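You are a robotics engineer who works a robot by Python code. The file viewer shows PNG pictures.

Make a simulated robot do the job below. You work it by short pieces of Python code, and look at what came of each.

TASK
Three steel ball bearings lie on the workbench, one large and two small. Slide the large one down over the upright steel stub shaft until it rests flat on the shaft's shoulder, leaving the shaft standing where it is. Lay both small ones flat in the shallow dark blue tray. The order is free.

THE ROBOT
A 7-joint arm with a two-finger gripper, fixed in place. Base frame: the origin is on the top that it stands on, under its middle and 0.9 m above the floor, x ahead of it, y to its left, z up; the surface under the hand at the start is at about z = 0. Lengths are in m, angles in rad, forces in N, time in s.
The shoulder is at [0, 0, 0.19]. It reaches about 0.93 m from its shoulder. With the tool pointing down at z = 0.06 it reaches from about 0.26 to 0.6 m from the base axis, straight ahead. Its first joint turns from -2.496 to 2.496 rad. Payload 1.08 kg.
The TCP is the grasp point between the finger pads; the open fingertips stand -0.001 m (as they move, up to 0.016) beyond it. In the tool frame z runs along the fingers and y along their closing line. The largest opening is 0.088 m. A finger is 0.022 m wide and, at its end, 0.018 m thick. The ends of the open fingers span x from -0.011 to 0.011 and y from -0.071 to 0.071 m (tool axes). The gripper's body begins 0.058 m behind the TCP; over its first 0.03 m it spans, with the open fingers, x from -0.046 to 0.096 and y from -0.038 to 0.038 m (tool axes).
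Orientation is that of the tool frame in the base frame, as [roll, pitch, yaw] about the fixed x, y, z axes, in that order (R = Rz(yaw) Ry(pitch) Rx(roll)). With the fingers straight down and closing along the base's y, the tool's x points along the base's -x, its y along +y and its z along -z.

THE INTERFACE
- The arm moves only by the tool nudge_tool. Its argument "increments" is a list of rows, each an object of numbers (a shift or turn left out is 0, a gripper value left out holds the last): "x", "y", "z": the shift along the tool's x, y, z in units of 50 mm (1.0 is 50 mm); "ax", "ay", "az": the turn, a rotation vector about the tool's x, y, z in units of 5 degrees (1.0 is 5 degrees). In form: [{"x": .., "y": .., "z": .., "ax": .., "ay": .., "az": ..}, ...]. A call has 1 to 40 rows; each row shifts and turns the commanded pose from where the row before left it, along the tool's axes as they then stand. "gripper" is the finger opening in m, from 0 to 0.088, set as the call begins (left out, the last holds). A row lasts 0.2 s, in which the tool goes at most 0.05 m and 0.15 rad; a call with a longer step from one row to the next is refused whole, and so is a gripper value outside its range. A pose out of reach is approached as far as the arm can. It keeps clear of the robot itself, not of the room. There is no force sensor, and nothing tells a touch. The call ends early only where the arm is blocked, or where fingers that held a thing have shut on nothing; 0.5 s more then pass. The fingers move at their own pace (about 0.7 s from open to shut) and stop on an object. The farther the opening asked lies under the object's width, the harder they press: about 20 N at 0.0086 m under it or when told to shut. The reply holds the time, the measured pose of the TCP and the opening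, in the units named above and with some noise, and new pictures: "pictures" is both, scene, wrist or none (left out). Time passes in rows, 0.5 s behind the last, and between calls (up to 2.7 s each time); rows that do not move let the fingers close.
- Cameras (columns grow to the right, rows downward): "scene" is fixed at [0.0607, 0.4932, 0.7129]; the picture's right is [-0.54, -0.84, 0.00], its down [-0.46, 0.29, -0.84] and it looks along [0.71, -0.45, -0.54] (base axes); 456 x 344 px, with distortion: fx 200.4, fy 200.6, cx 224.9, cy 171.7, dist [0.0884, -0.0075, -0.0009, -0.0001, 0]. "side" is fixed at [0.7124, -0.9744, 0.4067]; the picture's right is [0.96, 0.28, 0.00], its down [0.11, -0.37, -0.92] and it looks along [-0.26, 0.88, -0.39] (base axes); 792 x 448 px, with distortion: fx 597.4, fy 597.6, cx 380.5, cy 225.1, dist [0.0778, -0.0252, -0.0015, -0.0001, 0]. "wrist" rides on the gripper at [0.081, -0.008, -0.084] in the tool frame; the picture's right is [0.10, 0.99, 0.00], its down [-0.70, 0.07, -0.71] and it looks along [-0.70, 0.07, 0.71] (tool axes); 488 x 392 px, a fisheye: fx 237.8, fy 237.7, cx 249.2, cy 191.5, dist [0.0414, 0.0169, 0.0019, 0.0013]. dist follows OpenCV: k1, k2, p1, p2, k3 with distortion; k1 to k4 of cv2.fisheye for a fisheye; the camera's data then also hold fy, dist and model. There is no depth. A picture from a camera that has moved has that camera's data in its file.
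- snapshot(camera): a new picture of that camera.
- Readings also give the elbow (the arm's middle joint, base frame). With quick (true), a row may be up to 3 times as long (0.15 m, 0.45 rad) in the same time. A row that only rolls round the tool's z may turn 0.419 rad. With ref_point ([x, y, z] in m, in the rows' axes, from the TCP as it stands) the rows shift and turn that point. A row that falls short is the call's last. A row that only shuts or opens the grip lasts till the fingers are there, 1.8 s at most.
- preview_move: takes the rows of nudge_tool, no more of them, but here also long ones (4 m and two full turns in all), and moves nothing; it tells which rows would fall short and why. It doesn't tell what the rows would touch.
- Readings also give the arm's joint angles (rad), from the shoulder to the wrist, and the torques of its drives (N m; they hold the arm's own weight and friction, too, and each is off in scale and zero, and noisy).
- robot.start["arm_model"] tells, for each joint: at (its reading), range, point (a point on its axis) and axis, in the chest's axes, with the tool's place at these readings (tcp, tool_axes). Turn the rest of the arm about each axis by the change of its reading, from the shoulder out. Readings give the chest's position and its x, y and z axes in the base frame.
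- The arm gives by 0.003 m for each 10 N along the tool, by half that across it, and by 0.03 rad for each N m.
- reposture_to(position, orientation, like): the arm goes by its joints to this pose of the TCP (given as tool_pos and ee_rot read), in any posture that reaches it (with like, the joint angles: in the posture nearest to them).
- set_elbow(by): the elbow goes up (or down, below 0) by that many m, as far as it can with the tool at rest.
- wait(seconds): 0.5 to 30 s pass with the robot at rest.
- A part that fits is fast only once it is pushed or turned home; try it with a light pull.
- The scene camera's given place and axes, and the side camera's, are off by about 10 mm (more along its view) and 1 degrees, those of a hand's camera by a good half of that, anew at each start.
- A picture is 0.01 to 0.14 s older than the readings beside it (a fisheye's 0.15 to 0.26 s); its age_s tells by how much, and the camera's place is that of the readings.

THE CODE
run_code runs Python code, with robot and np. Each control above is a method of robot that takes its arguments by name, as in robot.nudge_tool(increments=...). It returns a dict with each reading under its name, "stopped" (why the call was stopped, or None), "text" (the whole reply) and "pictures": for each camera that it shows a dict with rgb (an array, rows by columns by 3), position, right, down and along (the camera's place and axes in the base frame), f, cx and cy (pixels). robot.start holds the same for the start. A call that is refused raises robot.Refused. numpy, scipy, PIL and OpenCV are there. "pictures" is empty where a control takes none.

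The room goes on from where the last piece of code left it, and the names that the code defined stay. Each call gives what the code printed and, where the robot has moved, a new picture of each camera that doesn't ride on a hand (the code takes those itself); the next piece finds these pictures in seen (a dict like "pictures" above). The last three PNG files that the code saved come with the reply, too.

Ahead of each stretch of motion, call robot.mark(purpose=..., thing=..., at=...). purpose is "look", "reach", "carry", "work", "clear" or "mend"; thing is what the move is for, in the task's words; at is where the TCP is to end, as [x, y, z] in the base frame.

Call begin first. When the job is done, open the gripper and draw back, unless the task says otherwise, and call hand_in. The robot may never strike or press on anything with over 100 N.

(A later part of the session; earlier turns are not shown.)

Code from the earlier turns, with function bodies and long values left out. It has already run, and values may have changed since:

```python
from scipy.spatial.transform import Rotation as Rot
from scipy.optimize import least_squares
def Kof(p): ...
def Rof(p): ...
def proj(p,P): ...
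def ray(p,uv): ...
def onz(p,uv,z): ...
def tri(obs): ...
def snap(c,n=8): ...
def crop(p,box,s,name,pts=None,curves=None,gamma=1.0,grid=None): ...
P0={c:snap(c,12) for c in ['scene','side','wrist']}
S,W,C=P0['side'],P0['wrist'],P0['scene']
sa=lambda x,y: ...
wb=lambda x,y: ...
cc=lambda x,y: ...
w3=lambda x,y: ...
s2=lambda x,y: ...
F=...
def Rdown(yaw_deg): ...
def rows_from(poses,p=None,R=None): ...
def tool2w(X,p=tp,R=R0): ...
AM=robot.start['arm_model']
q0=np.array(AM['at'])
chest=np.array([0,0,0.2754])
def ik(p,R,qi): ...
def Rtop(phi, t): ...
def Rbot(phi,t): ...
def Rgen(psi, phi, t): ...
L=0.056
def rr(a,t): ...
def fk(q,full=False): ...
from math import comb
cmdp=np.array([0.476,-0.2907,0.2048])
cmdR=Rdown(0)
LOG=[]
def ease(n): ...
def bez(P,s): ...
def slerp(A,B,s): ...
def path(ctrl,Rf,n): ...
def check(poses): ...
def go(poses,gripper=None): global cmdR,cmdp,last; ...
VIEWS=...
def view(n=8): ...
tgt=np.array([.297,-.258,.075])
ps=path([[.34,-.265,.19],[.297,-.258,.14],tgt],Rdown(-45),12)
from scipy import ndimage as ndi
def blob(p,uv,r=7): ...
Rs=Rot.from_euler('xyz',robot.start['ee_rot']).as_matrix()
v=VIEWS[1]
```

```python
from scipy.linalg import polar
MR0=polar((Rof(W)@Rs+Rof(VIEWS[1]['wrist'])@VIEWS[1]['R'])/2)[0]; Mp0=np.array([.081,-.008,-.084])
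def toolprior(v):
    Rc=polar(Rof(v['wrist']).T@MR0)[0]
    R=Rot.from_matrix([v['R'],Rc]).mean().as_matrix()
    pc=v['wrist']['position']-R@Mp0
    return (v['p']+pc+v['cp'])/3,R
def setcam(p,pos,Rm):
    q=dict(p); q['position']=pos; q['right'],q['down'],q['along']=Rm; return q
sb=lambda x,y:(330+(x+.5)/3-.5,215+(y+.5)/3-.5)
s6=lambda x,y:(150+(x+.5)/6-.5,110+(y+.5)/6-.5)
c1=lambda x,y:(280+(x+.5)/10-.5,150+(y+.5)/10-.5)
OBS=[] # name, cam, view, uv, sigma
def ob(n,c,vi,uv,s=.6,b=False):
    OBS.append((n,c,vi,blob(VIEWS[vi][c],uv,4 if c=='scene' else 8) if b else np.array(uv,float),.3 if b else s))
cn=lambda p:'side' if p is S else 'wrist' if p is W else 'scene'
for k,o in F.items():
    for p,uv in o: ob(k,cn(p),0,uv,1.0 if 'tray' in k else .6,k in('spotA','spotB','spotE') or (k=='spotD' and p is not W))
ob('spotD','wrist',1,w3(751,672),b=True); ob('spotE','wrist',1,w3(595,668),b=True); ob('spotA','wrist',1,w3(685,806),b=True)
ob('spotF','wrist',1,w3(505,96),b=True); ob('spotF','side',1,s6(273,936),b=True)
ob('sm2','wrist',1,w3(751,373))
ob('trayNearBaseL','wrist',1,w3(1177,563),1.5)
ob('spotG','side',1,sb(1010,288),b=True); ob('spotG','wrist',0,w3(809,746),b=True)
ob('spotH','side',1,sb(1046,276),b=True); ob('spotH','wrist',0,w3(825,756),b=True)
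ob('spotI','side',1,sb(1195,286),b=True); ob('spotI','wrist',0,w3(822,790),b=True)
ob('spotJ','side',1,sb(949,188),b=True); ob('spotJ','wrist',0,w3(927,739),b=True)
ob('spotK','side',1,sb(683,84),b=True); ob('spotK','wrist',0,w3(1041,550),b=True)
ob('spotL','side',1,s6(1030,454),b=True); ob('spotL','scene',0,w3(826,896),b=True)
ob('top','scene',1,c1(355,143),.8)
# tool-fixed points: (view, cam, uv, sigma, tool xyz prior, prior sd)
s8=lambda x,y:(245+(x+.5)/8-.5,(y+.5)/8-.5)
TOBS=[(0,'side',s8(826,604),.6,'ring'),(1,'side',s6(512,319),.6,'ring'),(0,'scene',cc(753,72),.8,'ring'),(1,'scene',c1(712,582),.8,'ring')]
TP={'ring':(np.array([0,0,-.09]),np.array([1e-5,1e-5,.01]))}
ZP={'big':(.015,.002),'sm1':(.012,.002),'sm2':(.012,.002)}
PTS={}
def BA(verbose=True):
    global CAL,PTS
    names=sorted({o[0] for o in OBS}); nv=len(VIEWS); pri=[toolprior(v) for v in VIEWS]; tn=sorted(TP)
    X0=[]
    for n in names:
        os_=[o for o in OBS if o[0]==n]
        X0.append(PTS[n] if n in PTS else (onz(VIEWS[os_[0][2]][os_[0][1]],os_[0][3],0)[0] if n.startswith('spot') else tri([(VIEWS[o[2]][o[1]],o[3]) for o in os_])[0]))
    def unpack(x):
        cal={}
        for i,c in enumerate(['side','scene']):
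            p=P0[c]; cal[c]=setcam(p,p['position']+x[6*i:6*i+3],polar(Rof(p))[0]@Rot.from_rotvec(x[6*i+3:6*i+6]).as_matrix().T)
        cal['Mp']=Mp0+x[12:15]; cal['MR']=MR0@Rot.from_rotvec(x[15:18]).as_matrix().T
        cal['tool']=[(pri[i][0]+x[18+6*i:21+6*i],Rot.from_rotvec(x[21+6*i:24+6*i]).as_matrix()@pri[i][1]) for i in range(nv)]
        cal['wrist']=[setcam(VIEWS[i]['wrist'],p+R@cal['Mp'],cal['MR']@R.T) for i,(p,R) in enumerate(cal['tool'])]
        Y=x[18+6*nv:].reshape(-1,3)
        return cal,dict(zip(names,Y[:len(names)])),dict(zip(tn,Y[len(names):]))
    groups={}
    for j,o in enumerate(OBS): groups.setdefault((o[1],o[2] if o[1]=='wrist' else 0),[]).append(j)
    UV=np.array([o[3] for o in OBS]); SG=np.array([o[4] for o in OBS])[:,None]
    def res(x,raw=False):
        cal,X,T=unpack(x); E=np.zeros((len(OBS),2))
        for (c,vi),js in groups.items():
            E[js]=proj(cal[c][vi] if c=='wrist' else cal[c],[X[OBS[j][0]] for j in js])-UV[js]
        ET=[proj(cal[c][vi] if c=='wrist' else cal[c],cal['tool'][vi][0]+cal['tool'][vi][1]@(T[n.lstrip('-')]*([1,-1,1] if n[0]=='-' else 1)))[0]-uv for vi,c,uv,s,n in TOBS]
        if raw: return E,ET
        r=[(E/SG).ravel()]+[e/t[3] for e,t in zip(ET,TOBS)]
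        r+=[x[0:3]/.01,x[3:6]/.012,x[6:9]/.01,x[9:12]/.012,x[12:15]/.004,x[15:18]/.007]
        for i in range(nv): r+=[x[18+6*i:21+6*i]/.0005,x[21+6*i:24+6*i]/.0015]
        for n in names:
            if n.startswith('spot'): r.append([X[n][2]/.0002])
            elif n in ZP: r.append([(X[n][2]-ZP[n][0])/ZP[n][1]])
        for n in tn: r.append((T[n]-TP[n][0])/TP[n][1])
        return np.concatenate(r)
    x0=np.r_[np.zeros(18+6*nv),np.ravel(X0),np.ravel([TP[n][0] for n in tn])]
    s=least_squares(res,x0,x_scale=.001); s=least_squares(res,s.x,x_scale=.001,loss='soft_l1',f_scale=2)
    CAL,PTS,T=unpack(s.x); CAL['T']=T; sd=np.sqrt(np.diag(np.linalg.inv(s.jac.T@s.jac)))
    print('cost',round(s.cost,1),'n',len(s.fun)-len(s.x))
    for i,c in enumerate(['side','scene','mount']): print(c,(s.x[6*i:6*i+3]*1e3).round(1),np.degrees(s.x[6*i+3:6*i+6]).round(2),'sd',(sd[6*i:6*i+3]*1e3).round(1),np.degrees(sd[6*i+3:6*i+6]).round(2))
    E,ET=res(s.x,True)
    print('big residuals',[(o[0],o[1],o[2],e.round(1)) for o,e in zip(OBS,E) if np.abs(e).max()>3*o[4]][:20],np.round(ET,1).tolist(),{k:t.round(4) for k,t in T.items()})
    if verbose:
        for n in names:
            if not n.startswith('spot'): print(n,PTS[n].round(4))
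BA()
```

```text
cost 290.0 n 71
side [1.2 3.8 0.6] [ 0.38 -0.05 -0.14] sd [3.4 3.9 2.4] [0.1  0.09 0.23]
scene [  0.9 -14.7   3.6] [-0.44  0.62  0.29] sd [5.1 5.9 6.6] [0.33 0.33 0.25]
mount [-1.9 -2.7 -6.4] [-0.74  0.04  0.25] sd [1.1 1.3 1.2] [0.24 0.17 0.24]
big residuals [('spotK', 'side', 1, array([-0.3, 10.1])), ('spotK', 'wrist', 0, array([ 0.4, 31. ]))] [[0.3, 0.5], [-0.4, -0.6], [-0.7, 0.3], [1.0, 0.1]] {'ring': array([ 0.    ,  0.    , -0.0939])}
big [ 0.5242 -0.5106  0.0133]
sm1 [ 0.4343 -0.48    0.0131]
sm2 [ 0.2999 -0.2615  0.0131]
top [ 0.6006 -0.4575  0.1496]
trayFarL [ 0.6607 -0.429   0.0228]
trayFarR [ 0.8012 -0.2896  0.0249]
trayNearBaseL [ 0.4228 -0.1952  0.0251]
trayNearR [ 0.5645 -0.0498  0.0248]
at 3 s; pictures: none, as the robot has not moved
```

```python
OBS=[o for o in OBS if o[0]!='spotK']
BA()
def circ(c,r,n=(0,0,1),N=73):
    n=np.array(n,float); n/=np.linalg.norm(n); a=np.cross([0,1,0],n); a/=np.linalg.norm(a); b=np.cross(n,a); t=np.linspace(0,2*np.pi,N)
    return np.array(c)+r*(np.outer(np.cos(t),a)+np.outer(np.sin(t),b))
def cam(vi,c):
    return CAL['wrist'][vi] if c=='wrist' else setcam(VIEWS[vi][c],CAL[c]['position'],Rof(CAL[c]))
def toolcam(vi): return setcam(VIEWS[vi]['wrist'],CAL['Mp'],CAL['MR'])
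def onx(p,uv,x):
    d=ray(p,uv); t=(x-p['position'][0])/d[:,0]
    return p['position']+d*t[:,None]
w=cam(1,'wrist')
e=onz(w,[w3(645,368),w3(857,378),w3(755,279),w3(748,466)],.012); print(e.round(4),np.linalg.norm(e[0]-e[1]),np.linalg.norm(e[2]-e[3]))
print('finger side face open',onx(toolcam(0),[w3(388,484),w3(640,808),w3(1117,536),w3(912,815)],.010).round(4))
print('finger side face .067',onx(toolcam(1),[w3(520,445),w3(540,555),w3(585,690),w3(655,808),w3(1000,484),w3(988,580),w3(962,700),w3(900,815)],.010).round(4))
for vi,uv in [(1,[s6(388,768),s6(738,705)]),(0,[s8(693,1352),s8(970,1137)])]:
    p,R=CAL['tool'][vi]; sc=cam(vi,'side'); st=setcam(sc,R.T@(sc['position']-p),Rof(sc)@R)
    print('side tips',onx(st,uv,0).round(4),onx(st,uv,-.009).round(4))
sc=cam(1,'side')
print('red bin',onz(sc,[s2(783,428),s2(1075,430)],0).round(3), tri([(sc,s2(864,338)),(cam(0,'scene'),w3(810,592))]))
```

```text
cost 17.8 n 69
side [ 1.1 -0.3  0.3] [ 0.51 -0.04 -0.26] sd [3.4 3.8 2.4] [0.1  0.08 0.23]
scene [ 0.4 -7.9  5.4] [-0.58  0.59  0.17] sd [5.1 5.6 6.7] [0.33 0.32 0.25]
mount [-0.8 -1.4 -5.6] [-0.32 -0.24  0.33] sd [1.1 1.2 1.2] [0.22 0.16 0.24]
big residuals [] [[0.1, 0.6], [-0.4, -0.7], [-0.6, 0.5], [1.1, -0.1]] {'ring': array([-0.    ,  0.    , -0.0947])}
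big [ 0.5247 -0.5124  0.0134]
sm1 [ 0.4345 -0.4813  0.013 ]
sm2 [ 0.2996 -0.2611  0.013 ]
top [ 0.6013 -0.4587  0.1497]
trayFarL [ 0.6617 -0.4306  0.0229]
trayFarR [ 0.8029 -0.2906  0.025 ]
trayNearBaseL [ 0.4229 -0.1953  0.0244]
trayNearR [ 0.5652 -0.051   0.0248]
[[ 0.2824 -0.2801  0.012 ]
 [ 0.3174 -0.2423  0.012 ]
 [ 0.2818 -0.2454  0.012 ]
 [ 0.3213 -0.28    0.012 ]] 0.051566546579221405 0.052563426562691605
finger side face open [[ 0.01   -0.0603 -0.0048]
 [ 0.01   -0.0139 -0.0559]
 [ 0.01    0.0626 -0.0044]
 [ 0.01    0.0159 -0.0558]]
finger side face .067 [[ 0.01   -0.0407  0.0072]
 [ 0.01   -0.0316 -0.0188]
 [ 0.01   -0.0218 -0.041 ]
 [ 0.01   -0.0123 -0.0558]
 [ 0.01    0.0428  0.0068]
 [ 0.01    0.0339 -0.0177]
 [ 0.01    0.025  -0.0398]
 [ 0.01    0.0145 -0.0558]]
side tips [[ 0.     -0.039   0.0116]
 [ 0.      0.0473  0.0125]] [[-0.009  -0.0409  0.0077]
 [-0.009   0.0444  0.0086]]
side tips [[ 0.     -0.0646  0.0002]
 [ 0.      0.068   0.0016]] [[-0.009  -0.088  -0.0075]
 [-0.009   0.0396 -0.0062]]
red bin [[0.444 0.035 0.   ]
 [0.706 0.107 0.   ]] (array([ 0.53944927, -0.07145665,  0.12765143]), [array([ 0.7, -0.3]), array([0.2, 0.2])])
at 3 s; pictures: none, as the robot has not moved
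```

```python
ZP={'big':(.016,.002),'sm1':(.015,.002),'sm2':(.015,.002)}
TP['tip67']=(np.array([0,.042,.008]),np.array([1e-5,.01,.01]))
BA()
sc=cam(0,'side')
def wid(p,a,b,z): e=onz(p,[a,b],z); return round(np.linalg.norm(e[0]-e[1]),4),e.mean(0).round(4)
print('big OD',wid(sc,sa(475,960),sa(879,940),.015),'ID',wid(sc,sa(565,953),sa(783,941),.015))
print('sm1 OD',wid(sc,sa(127,772),sa(419,738),.014),'ID',wid(sc,sa(203,762),sa(343,744),.014))
print('stub',wid(sc,sa(1135,160),sa(1279,160),.147),'main',wid(sc,sa(1105,325),sa(1301,325),.124),wid(sc,sa(1098,752),sa(1283,752),.03),'base',wid(sc,sa(1022,775),sa(1362,775),.027))
sx,sy=PTS['top'][:2]
cs=[circ([sx,sy,z],r) for z,r in [(0,.03),(.03,.03),(.03,.0165),(.124,.0165),(.148,.012)]]
for n,ro,ri,h in [('big',.036,.0175,.017),('sm1',.026,.0125,.015),('sm2',.026,.0125,.015)]:
    x,y=PTS[n][:2]; cs+=[circ([x,y,0],ro),circ([x,y,h],ro),circ([x,y,h],ri)]
crop(sc,(215,240,465,448),6,'a.png',curves=[proj(sc,c) for c in cs])
w=cam(1,'wrist'); crop(w,(195,70,305,170),10,'b.png',curves=[proj(w,c) for c in cs[-3:]])
```

```text
cost 18.6 n 69
side [ 1.2 -0.4  0.5] [ 0.51 -0.03 -0.26] sd [3.4 3.8 2.4] [0.1  0.08 0.23]
scene [ 0.3 -7.7  5.6] [-0.58  0.6   0.17] sd [5.1 5.6 6.7] [0.33 0.33 0.25]
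mount [-0.8 -1.4 -5.8] [-0.33 -0.22  0.33] sd [1.1 1.2 1.2] [0.22 0.16 0.24]
big residuals [] [[0.1, 0.6], [-0.3, -0.7], [-0.6, 0.5], [1.0, -0.1]] {'ring': array([-0.    ,  0.    , -0.0948]), 'tip67': array([0.   , 0.042, 0.008])}
big [ 0.5247 -0.5125  0.0135]
sm1 [ 0.4345 -0.4814  0.0133]
sm2 [ 0.2995 -0.261   0.0135]
top [ 0.6013 -0.4587  0.1498]
trayFarL [ 0.6617 -0.4306  0.0229]
trayFarR [ 0.8029 -0.2907  0.025 ]
trayNearBaseL [ 0.4229 -0.1953  0.0244]
trayNearR [ 0.5652 -0.051   0.0248]
big OD (np.float64(0.0676), array([ 0.5262, -0.5146,  0.015 ])) ID (np.float64(0.0365), array([ 0.5254, -0.5141,  0.015 ]))
sm1 OD (np.float64(0.052), array([ 0.4355, -0.4825,  0.014 ])) ID (np.float64(0.025), array([ 0.4351, -0.482 ,  0.014 ]))
stub (np.float64(0.0235), array([ 0.6014, -0.4596,  0.147 ])) main (np.float64(0.0318), array([ 0.6044, -0.4729,  0.124 ])) (np.float64(0.0325), array([ 0.6008, -0.4571,  0.03  ])) base (np.float64(0.0597), array([ 0.6017, -0.4594,  0.027 ]))
at 3 s; pictures: a.png, b.png
```

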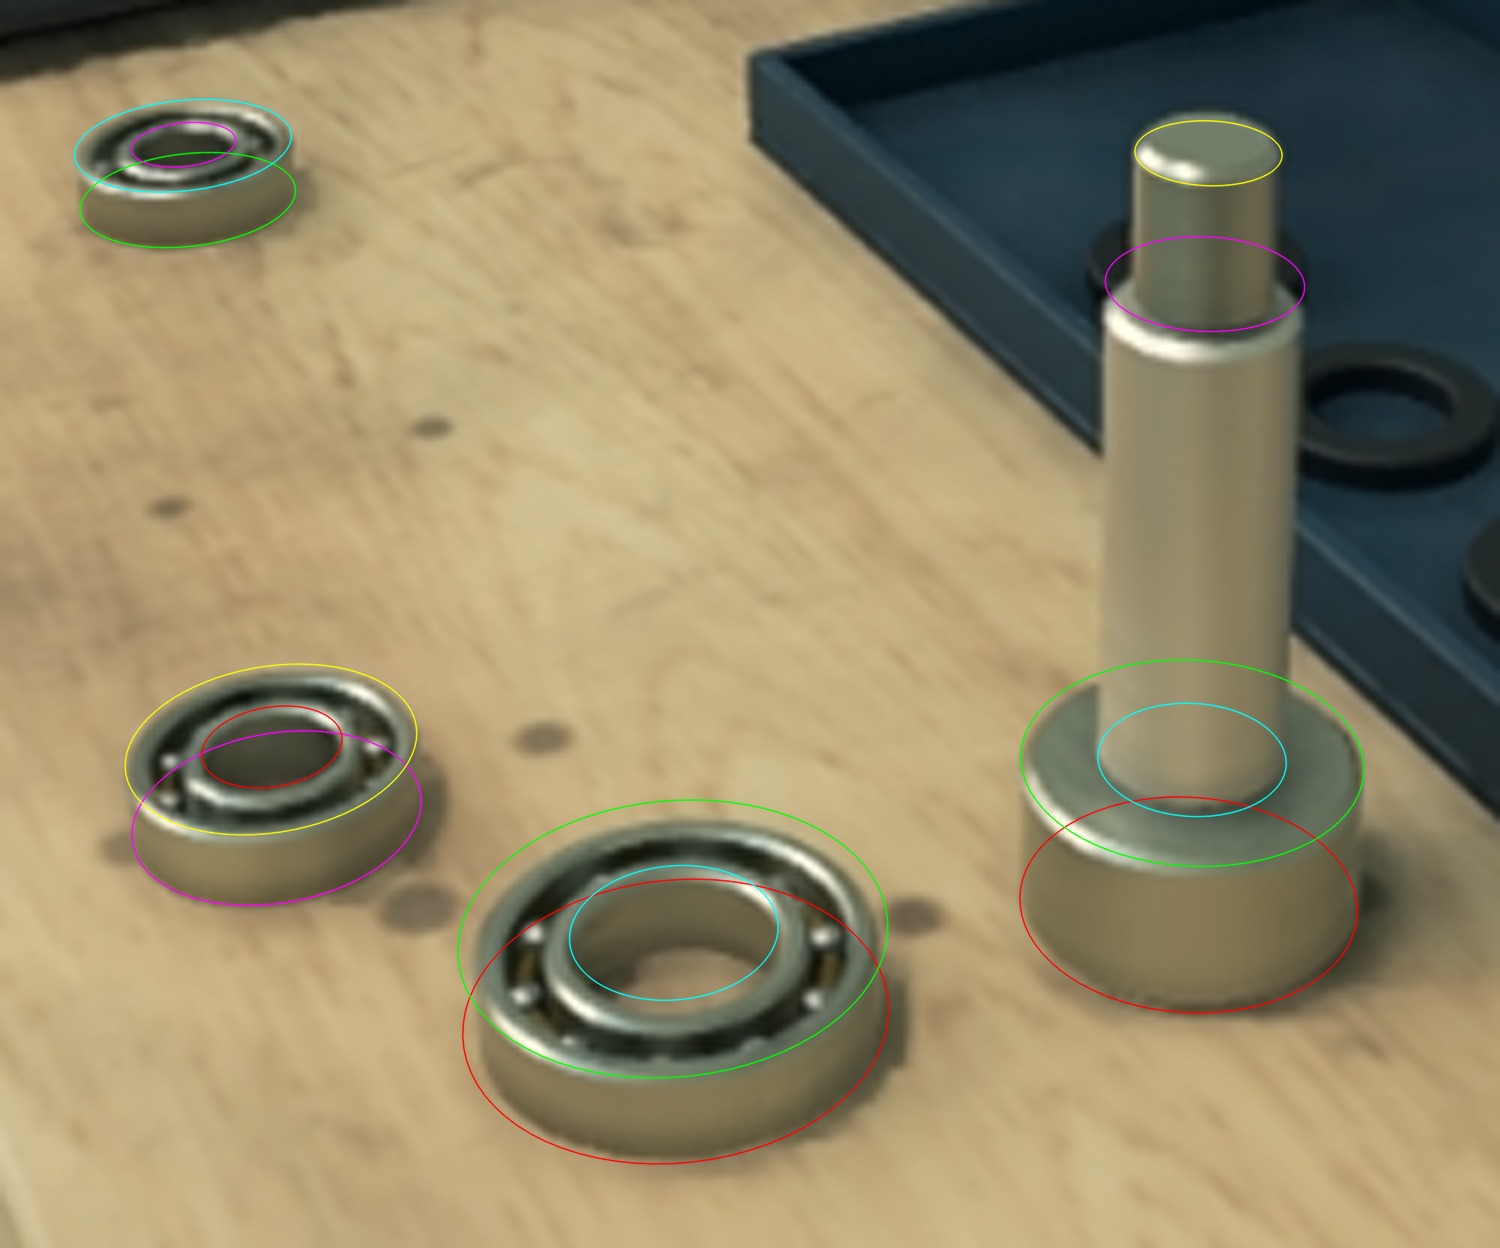

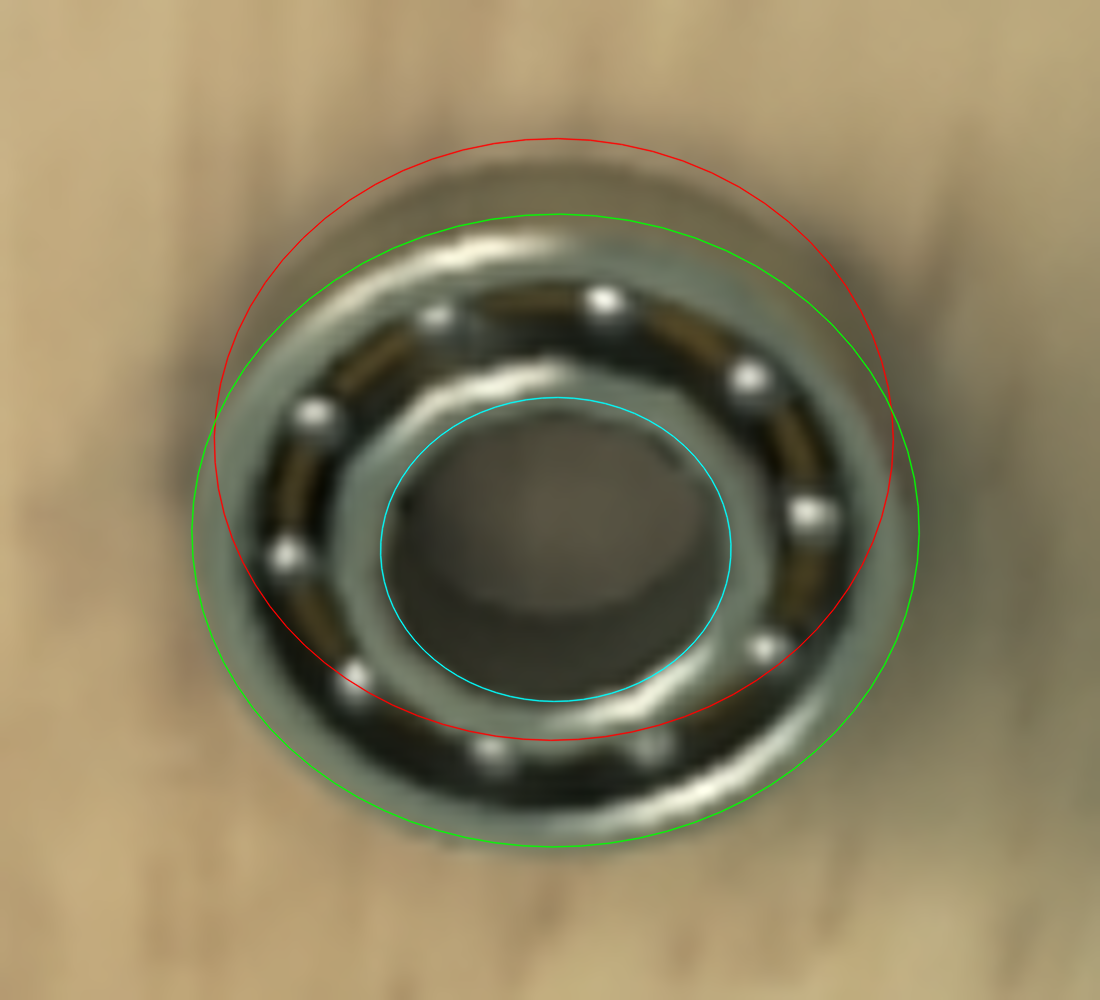

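```python
g2=np.array([.2997,-.2612,.018])
robot.mark(purpose='reach',thing='small ball bearing near the scale',at=g2.tolist())
ps=path([g2+[0,0,.025],g2],None,6); check(ps)
go(ps,gripper=.062)
go([(cmdp,cmdR)],gripper=.040)
v=view()
crop(v['wrist'],(125,90,385,310),5,'a.png',grid=20)
crop(v['side'],(180,170,320,300),8,'b.png',grid=10)
```

```text
max step 0.0147 max turn 0.0 every row is in reach
t: 4.5
tool_pos: [0.2991, -0.2616, 0.0157]
ee_rot: [3.14, -0.004, 2.354]
gripper_width: 0.0636
joint angles: [0.717, 0.34, 0.0, 0.449, 0.005, 0.11, 0.065]
joint torques: [-0.99, -8.78, 0.15, -1.3, 0.16, -0.23, -0.05]
elbow: [0.2586, -0.2274, 0.4034]
joints allow a turn about the tool's z of: [3.316, -3.491]
chest position: [-0.0, -0.0001, 0.2754]
chest axes: [[1.0, 0.0, 0.0], [0.0, 1.0, 0.0], [0.0, 0.0, 1.0]]
stopped None cmd [ 0.2997 -0.2612  0.018 ] err mm [-0.6 -0.4 -2.3] rot err deg [ 0.23  0.1  -0.13]
t: 5.5
tool_pos: [0.2991, -0.2616, 0.0158]
ee_rot: [3.141, -0.004, 2.354]
gripper_width: 0.0468
joint angles: [0.717, 0.34, -0.002, 0.449, 0.007, 0.11, 0.066]
joint torques: [-0.54, -7.89, -0.02, -1.94, 0.15, -0.06, -0.04]
elbow: [0.2566, -0.2263, 0.4069]
joints allow a turn about the tool's z of: [3.316, -3.491]
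chest position: [-0.0, -0.0001, 0.2754]
chest axes: [[1.0, 0.0, 0.0], [0.0, 1.0, 0.0], [0.0, 0.0, 1.0]]
stopped None cmd [ 0.2997 -0.2612  0.018 ] err mm [-0.6 -0.4 -2.2] rot err deg [ 0.19  0.14 -0.13]
view 2
at 6 s; pictures: scene, side, a.png, b.png
```

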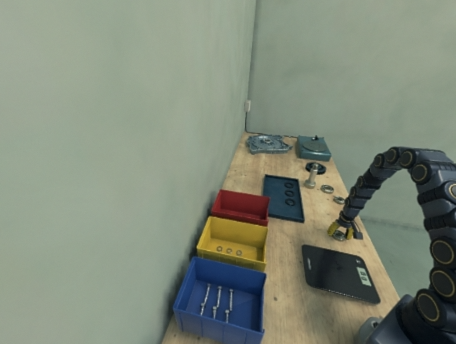

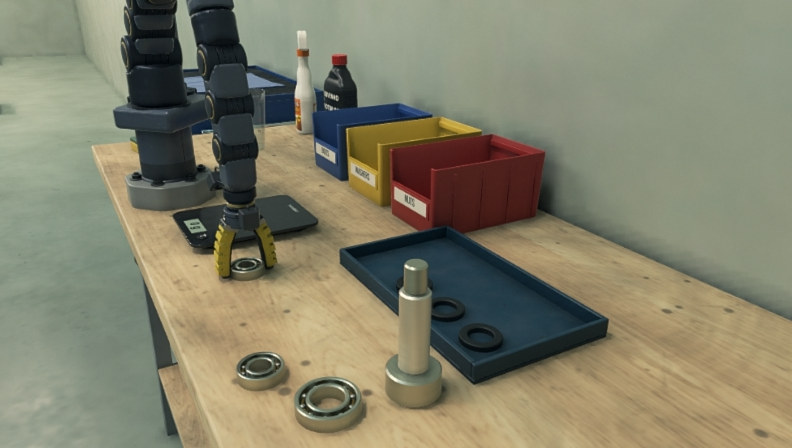

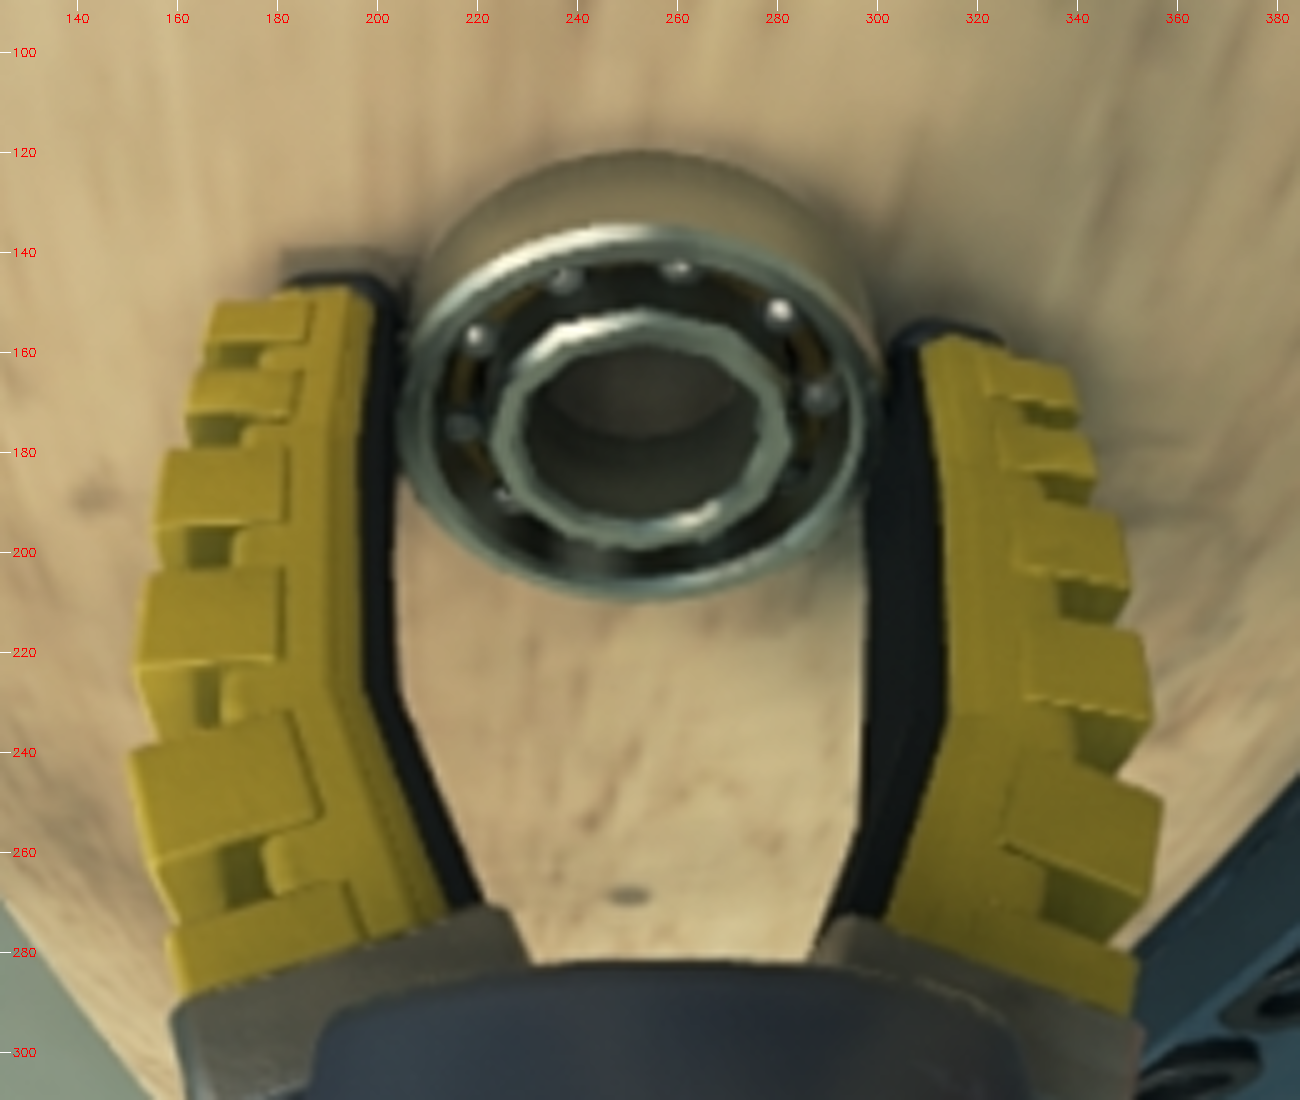

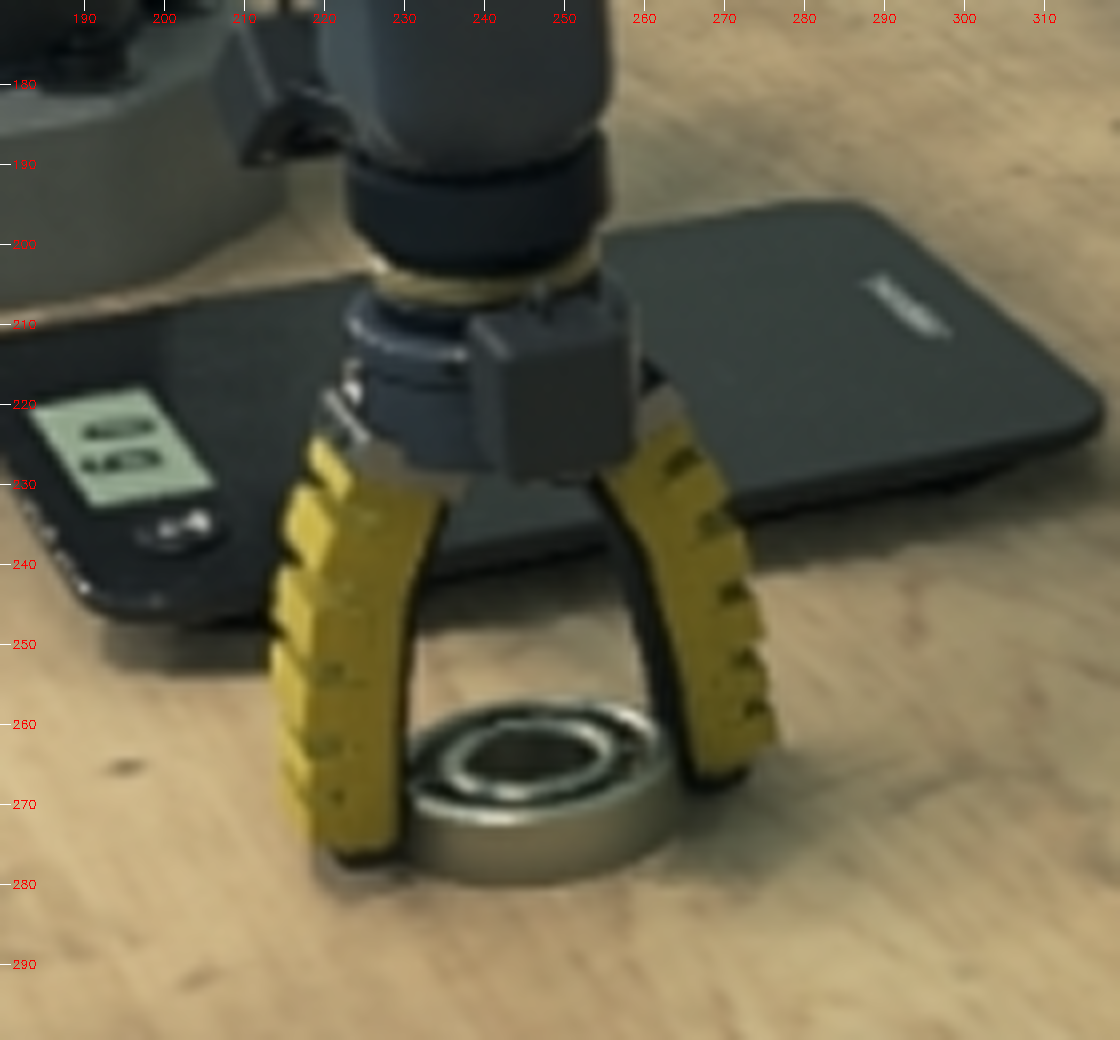

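```python
for cp,cR,r in LOG: print(cp,r['tool_pos'],fk(np.array(r['joint angles']))[0].round(4))
print(v['R'].T@(v['wrist']['position']-v['p']))
w5=lambda x,y:(125+(x+.5)/5-.5,90+(y+.5)/5-.5)
ob('spotD','wrist',2,w5(629,895),b=True); ob('spotF','wrist',2,proj(setcam(v['wrist'],v['p']+v['R']@CAL['Mp'],CAL['MR']@v['R'].T),PTS['spotF'])[0],b=True)
TOBS.append((2,'side',(180+486/8-.44,170+270/8-.44),.6,'ring'))
BA()
print('floor corner',tri([(cam(0,'side'),sb(350,68)),(cam(0,'wrist'),w3(1170,445))]))
print('rings',onz(cam(0,'wrist'),[w3(832,376),w3(707,459),w3(603,534),w3(777,376)],0.011).round(3))
w=cam(2,'wrist')
crop(w,(0,0,488,392),3,'a.png',pts=proj(w,[PTS[n] for n in PTS]))
crop(cam(0,'wrist'),(300,25,410,175),8,'b.png',gamma=.5,grid=10)
crop(cam(0,'side'),(400,215,500,265),10,'c.png',gamma=.5,grid=10)
```

```text
[ 0.297 -0.258  0.075] [0.2966, -0.2584, 0.0746] [ 0.2968 -0.258   0.0754]
[ 0.2997 -0.2612  0.018 ] [0.2991, -0.2616, 0.0157] [ 0.2993 -0.2605  0.017 ]
[ 0.2997 -0.2612  0.018 ] [0.2991, -0.2616, 0.0158] [ 0.2995 -0.2603  0.017 ]
[ 0.08058544 -0.00684278 -0.08578242]
cost 20.7 n 75
side [ 1.   0.4 -0.4] [ 0.53 -0.02 -0.23] sd [3.3 3.3 2.2] [0.1  0.08 0.23]
scene [ 0.3 -8.1  4.4] [-0.63  0.62  0.2 ] sd [5.  5.5 6.6] [0.32 0.33 0.24]
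mount [-0.8 -1.9 -5.4] [-0.35 -0.2   0.28] sd [1.1 1.  0.9] [0.21 0.15 0.24]
big residuals [] [[0.4, 0.8], [-0.1, -0.5], [-0.6, 0.5], [0.9, -0.0], [-0.6, -0.4]] {'ring': array([ 0.   ,  0.   , -0.094]), 'tip67': array([0.   , 0.042, 0.008])}
big [ 0.5245 -0.5125  0.0135]
sm1 [ 0.4344 -0.4814  0.0133]
sm2 [ 0.2993 -0.2613  0.0135]
top [ 0.601  -0.4588  0.1496]
trayFarL [ 0.6612 -0.4306  0.0229]
trayFarR [ 0.8021 -0.2907  0.0249]
trayNearBaseL [ 0.4226 -0.1957  0.0244]
trayNearR [ 0.5646 -0.0515  0.0249]
floor corner (array([ 0.56495424, -0.05465862,  0.00538988]), [array([ 0.7, -0.7]), array([-0.4, -1. ])])
rings [[ 0.551 -0.245  0.011]
 [ 0.603 -0.299  0.011]
 [ 0.657 -0.352  0.011]
 [ 0.553 -0.27   0.011]]
at 6 s; pictures: a.png, b.png, c.png
```

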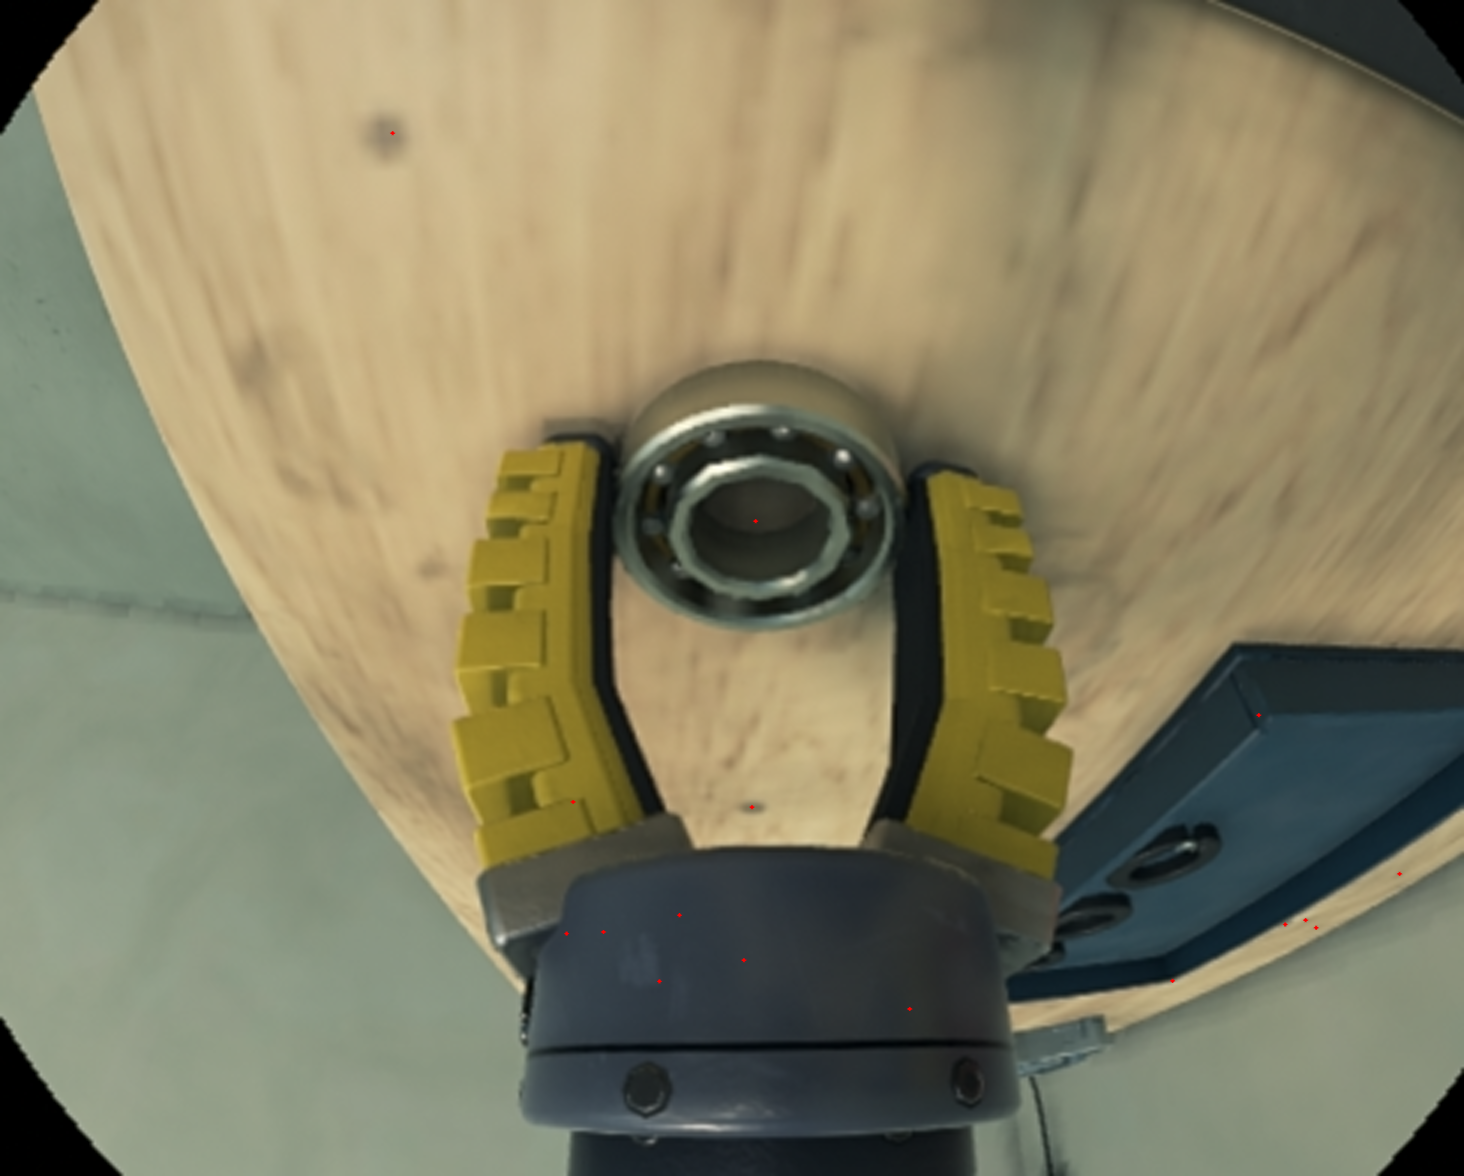

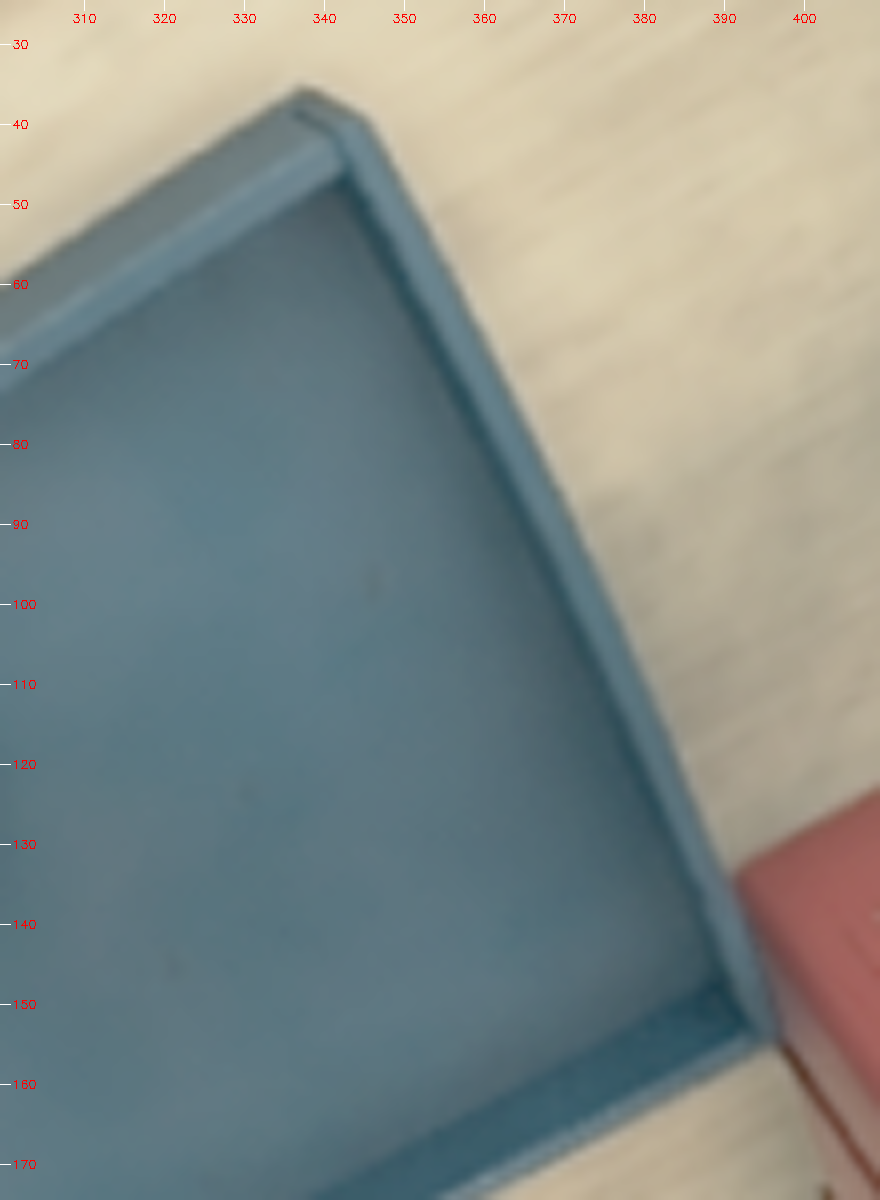

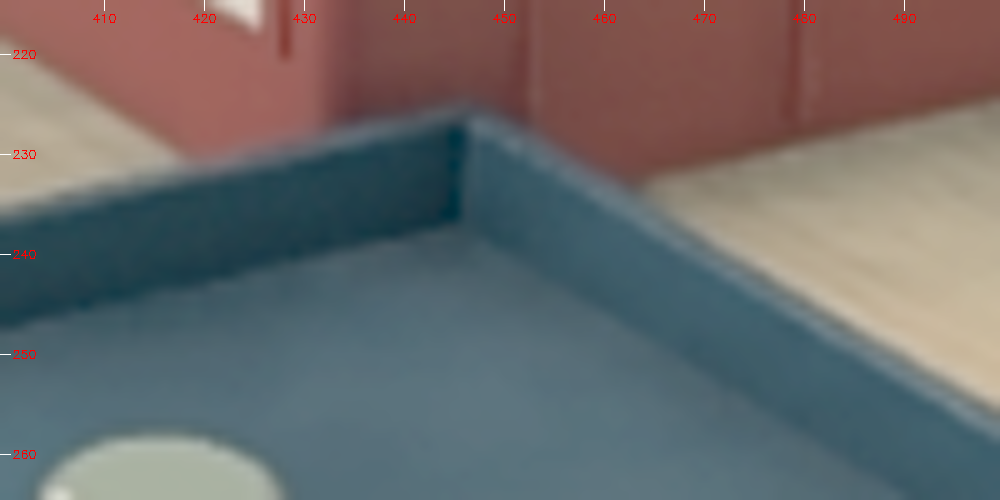

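```python
OBS=[o for o in OBS if not(o[0]=='spotF' and o[2]==2) and not (o[0]=='trayNearBaseL' and o[1]=='wrist' and o[2]==0)]
ob('spotF','wrist',2,w3(385,135),.5); ob('trayNearBaseL','wrist',0,(343,39),1.)
t2=np.array([.532,-.170,.0228])
robot.mark(purpose='carry',thing='small ball bearing to the dark blue tray',at=t2.tolist())
ps=path([cmdp+[0,0,.06],cmdp+[.02,.01,.10],t2+[-.02,-.01,.10],t2+[0,0,.07],t2+[0,0,.03],t2],None,20); check(ps)
go(ps)
v=view()
crop(v['wrist'],(0,0,488,392),3,'a.png',grid=20)
crop(v['side'],(350,150,510,310),7,'b.png',grid=10,gamma=.7)
```

```text
max step 0.0374 max turn 0.0 every row is in reach
t: 9.9
tool_pos: [0.5323, -0.1695, 0.0221]
ee_rot: [3.14, -0.004, 2.354]
gripper_width: 0.0421
joint angles: [0.489, 0.494, -0.127, 0.136, 0.028, 0.372, 0.541]
joint torques: [-0.75, -11.43, -0.21, -3.52, 0.14, -0.19, -0.11]
elbow: [0.3812, -0.1312, 0.3392]
joints allow a turn about the tool's z of: [2.618, -3.665]
chest position: [-0.0, -0.0001, 0.2754]
chest axes: [[1.0, 0.0, 0.0], [0.0, 1.0, 0.0], [0.0, 0.0, 1.0]]
stopped None cmd [ 0.532  -0.17    0.0228] err mm [ 0.3  0.5 -0.7] rot err deg [ 0.23  0.1  -0.13]
view 3
at 10 s; pictures: scene, side, a.png, b.png
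```

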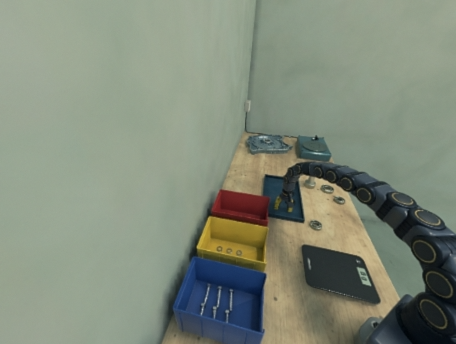

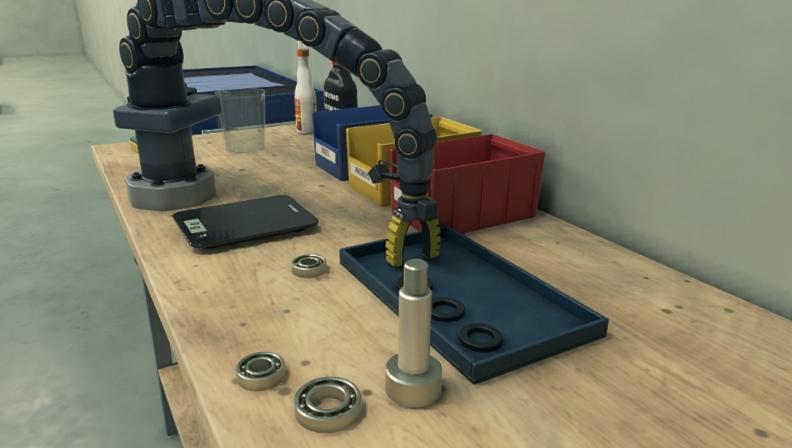

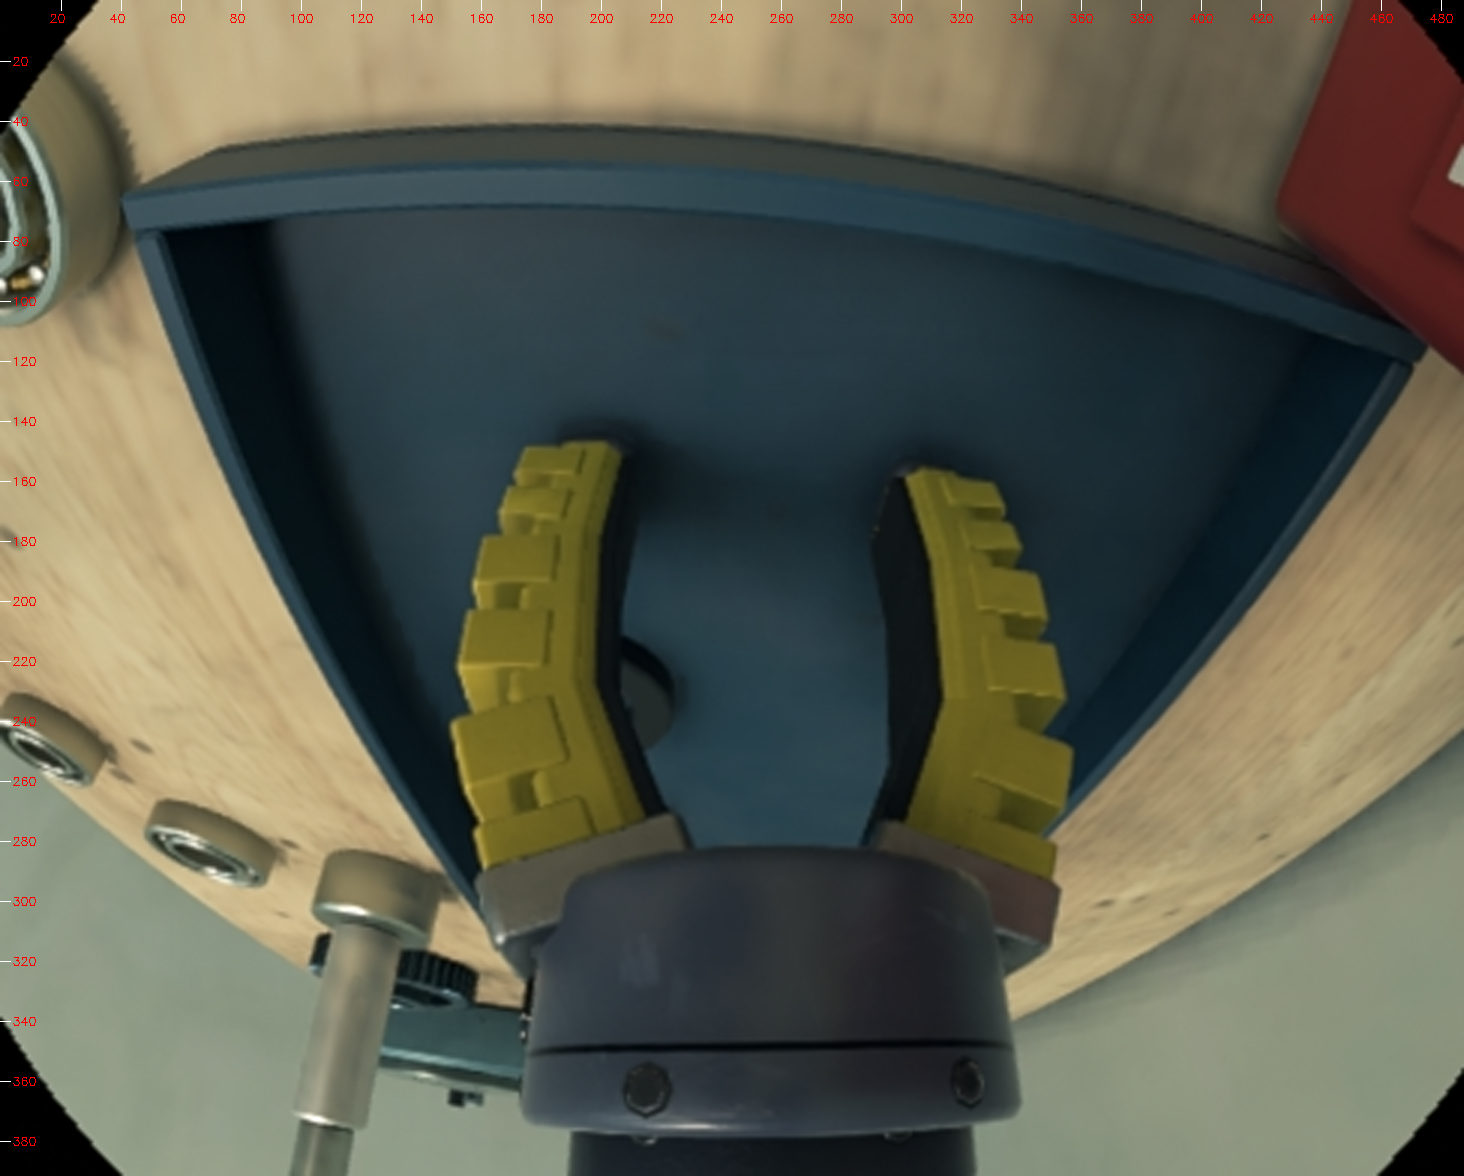

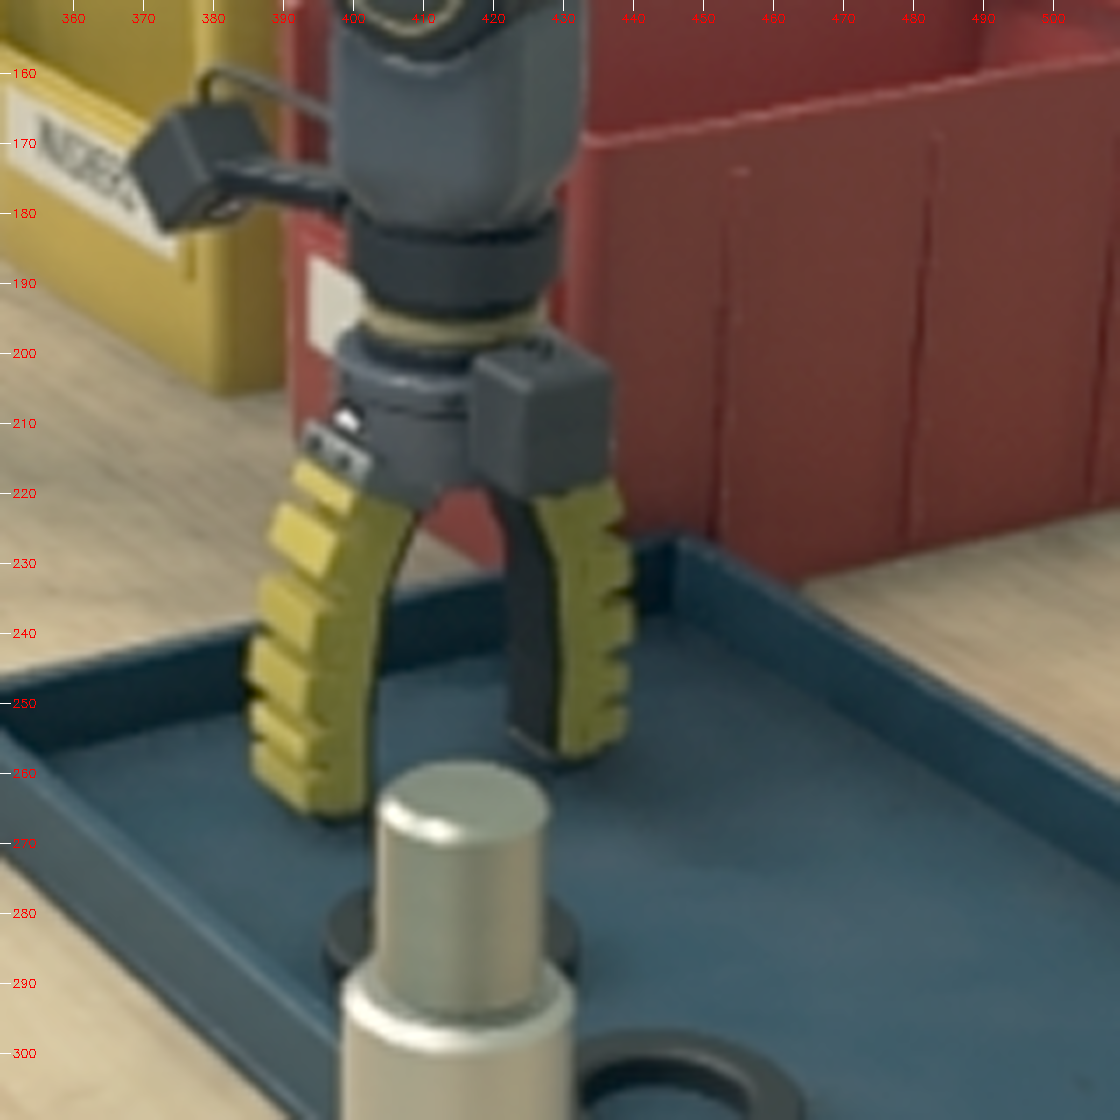

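```python
def guesscam(v): 
    p,R=toolprior(v); return setcam(v['wrist'],p+R@CAL['Mp'],CAL['MR']@R.T)
ob('spotA','wrist',3,w3(142,745),b=True); ob('spotB','wrist',3,w3(288,845),b=True); ob('spotG','wrist',3,w3(1105,903),b=True); ob('spotJ','wrist',3,w3(1264,836),b=True)
ob('trayNearBaseL','wrist',3,w3(122,200),2.); ob('trayNearR','wrist',3,w3(1432,338),2.5)
ob('big','wrist',3,w3(203,855),.8)
TOBS.append((3,'side',(350+455/7-.43,150+312/7-.43),.7,'ring'))
BA()
sc=cam(3,'side'); c=onz(sc,[(308.6,261.2)],.0135)[0]; print(c)
cs=[circ([c[0],c[1],0],.0255),circ([c[0],c[1],.0135],.0255),circ([c[0],c[1],.0135],.012)]
crop(sc,(275,235,355,290),12,'a.png',curves=[proj(sc,k) for k in cs],grid=10)
w=cam(3,'wrist'); crop(w,(0,0,100,130),8,'b.png',curves=[proj(w,k) for k in cs])
w=cam(3,'scene'); crop(w,(290,205,345,245),16,'c.png',curves=[proj(w,k) for k in cs])
```

```text
cost 16.5 n 91
side [-0.7 -0.7 -0.6] [ 0.53  0.03 -0.36] sd [2.9 2.2 1.9] [0.1  0.07 0.2 ]
scene [ 1.3 -6.4  4.7] [-0.65  0.63  0.07] sd [4.8 5.2 6.6] [0.32 0.33 0.21]
mount [ 0.3 -1.2 -4.6] [-0.18 -0.35  0.47] sd [1.  0.9 0.7] [0.1  0.13 0.19]
big residuals [] [[0.6, 0.8], [-0.1, -0.6], [-0.7, 0.5], [0.9, -0.2], [-0.2, -0.4], [-0.6, 0.1]] {'ring': array([ 0.    ,  0.    , -0.0941]), 'tip67': array([0.   , 0.042, 0.008])}
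big [ 0.5234 -0.5131  0.0135]
sm1 [ 0.4334 -0.4817  0.0133]
sm2 [ 0.2985 -0.2609  0.0134]
top [ 0.6002 -0.4595  0.1494]
trayFarL [ 0.6604 -0.4317  0.0229]
trayFarR [ 0.8016 -0.2923  0.0248]
trayNearBaseL [ 0.4228 -0.1937  0.0248]
trayNearR [ 0.5647 -0.0524  0.0248]
[ 0.38442228 -0.22457601  0.0135    ]
at 10 s; pictures: a.png, b.png, c.png
```

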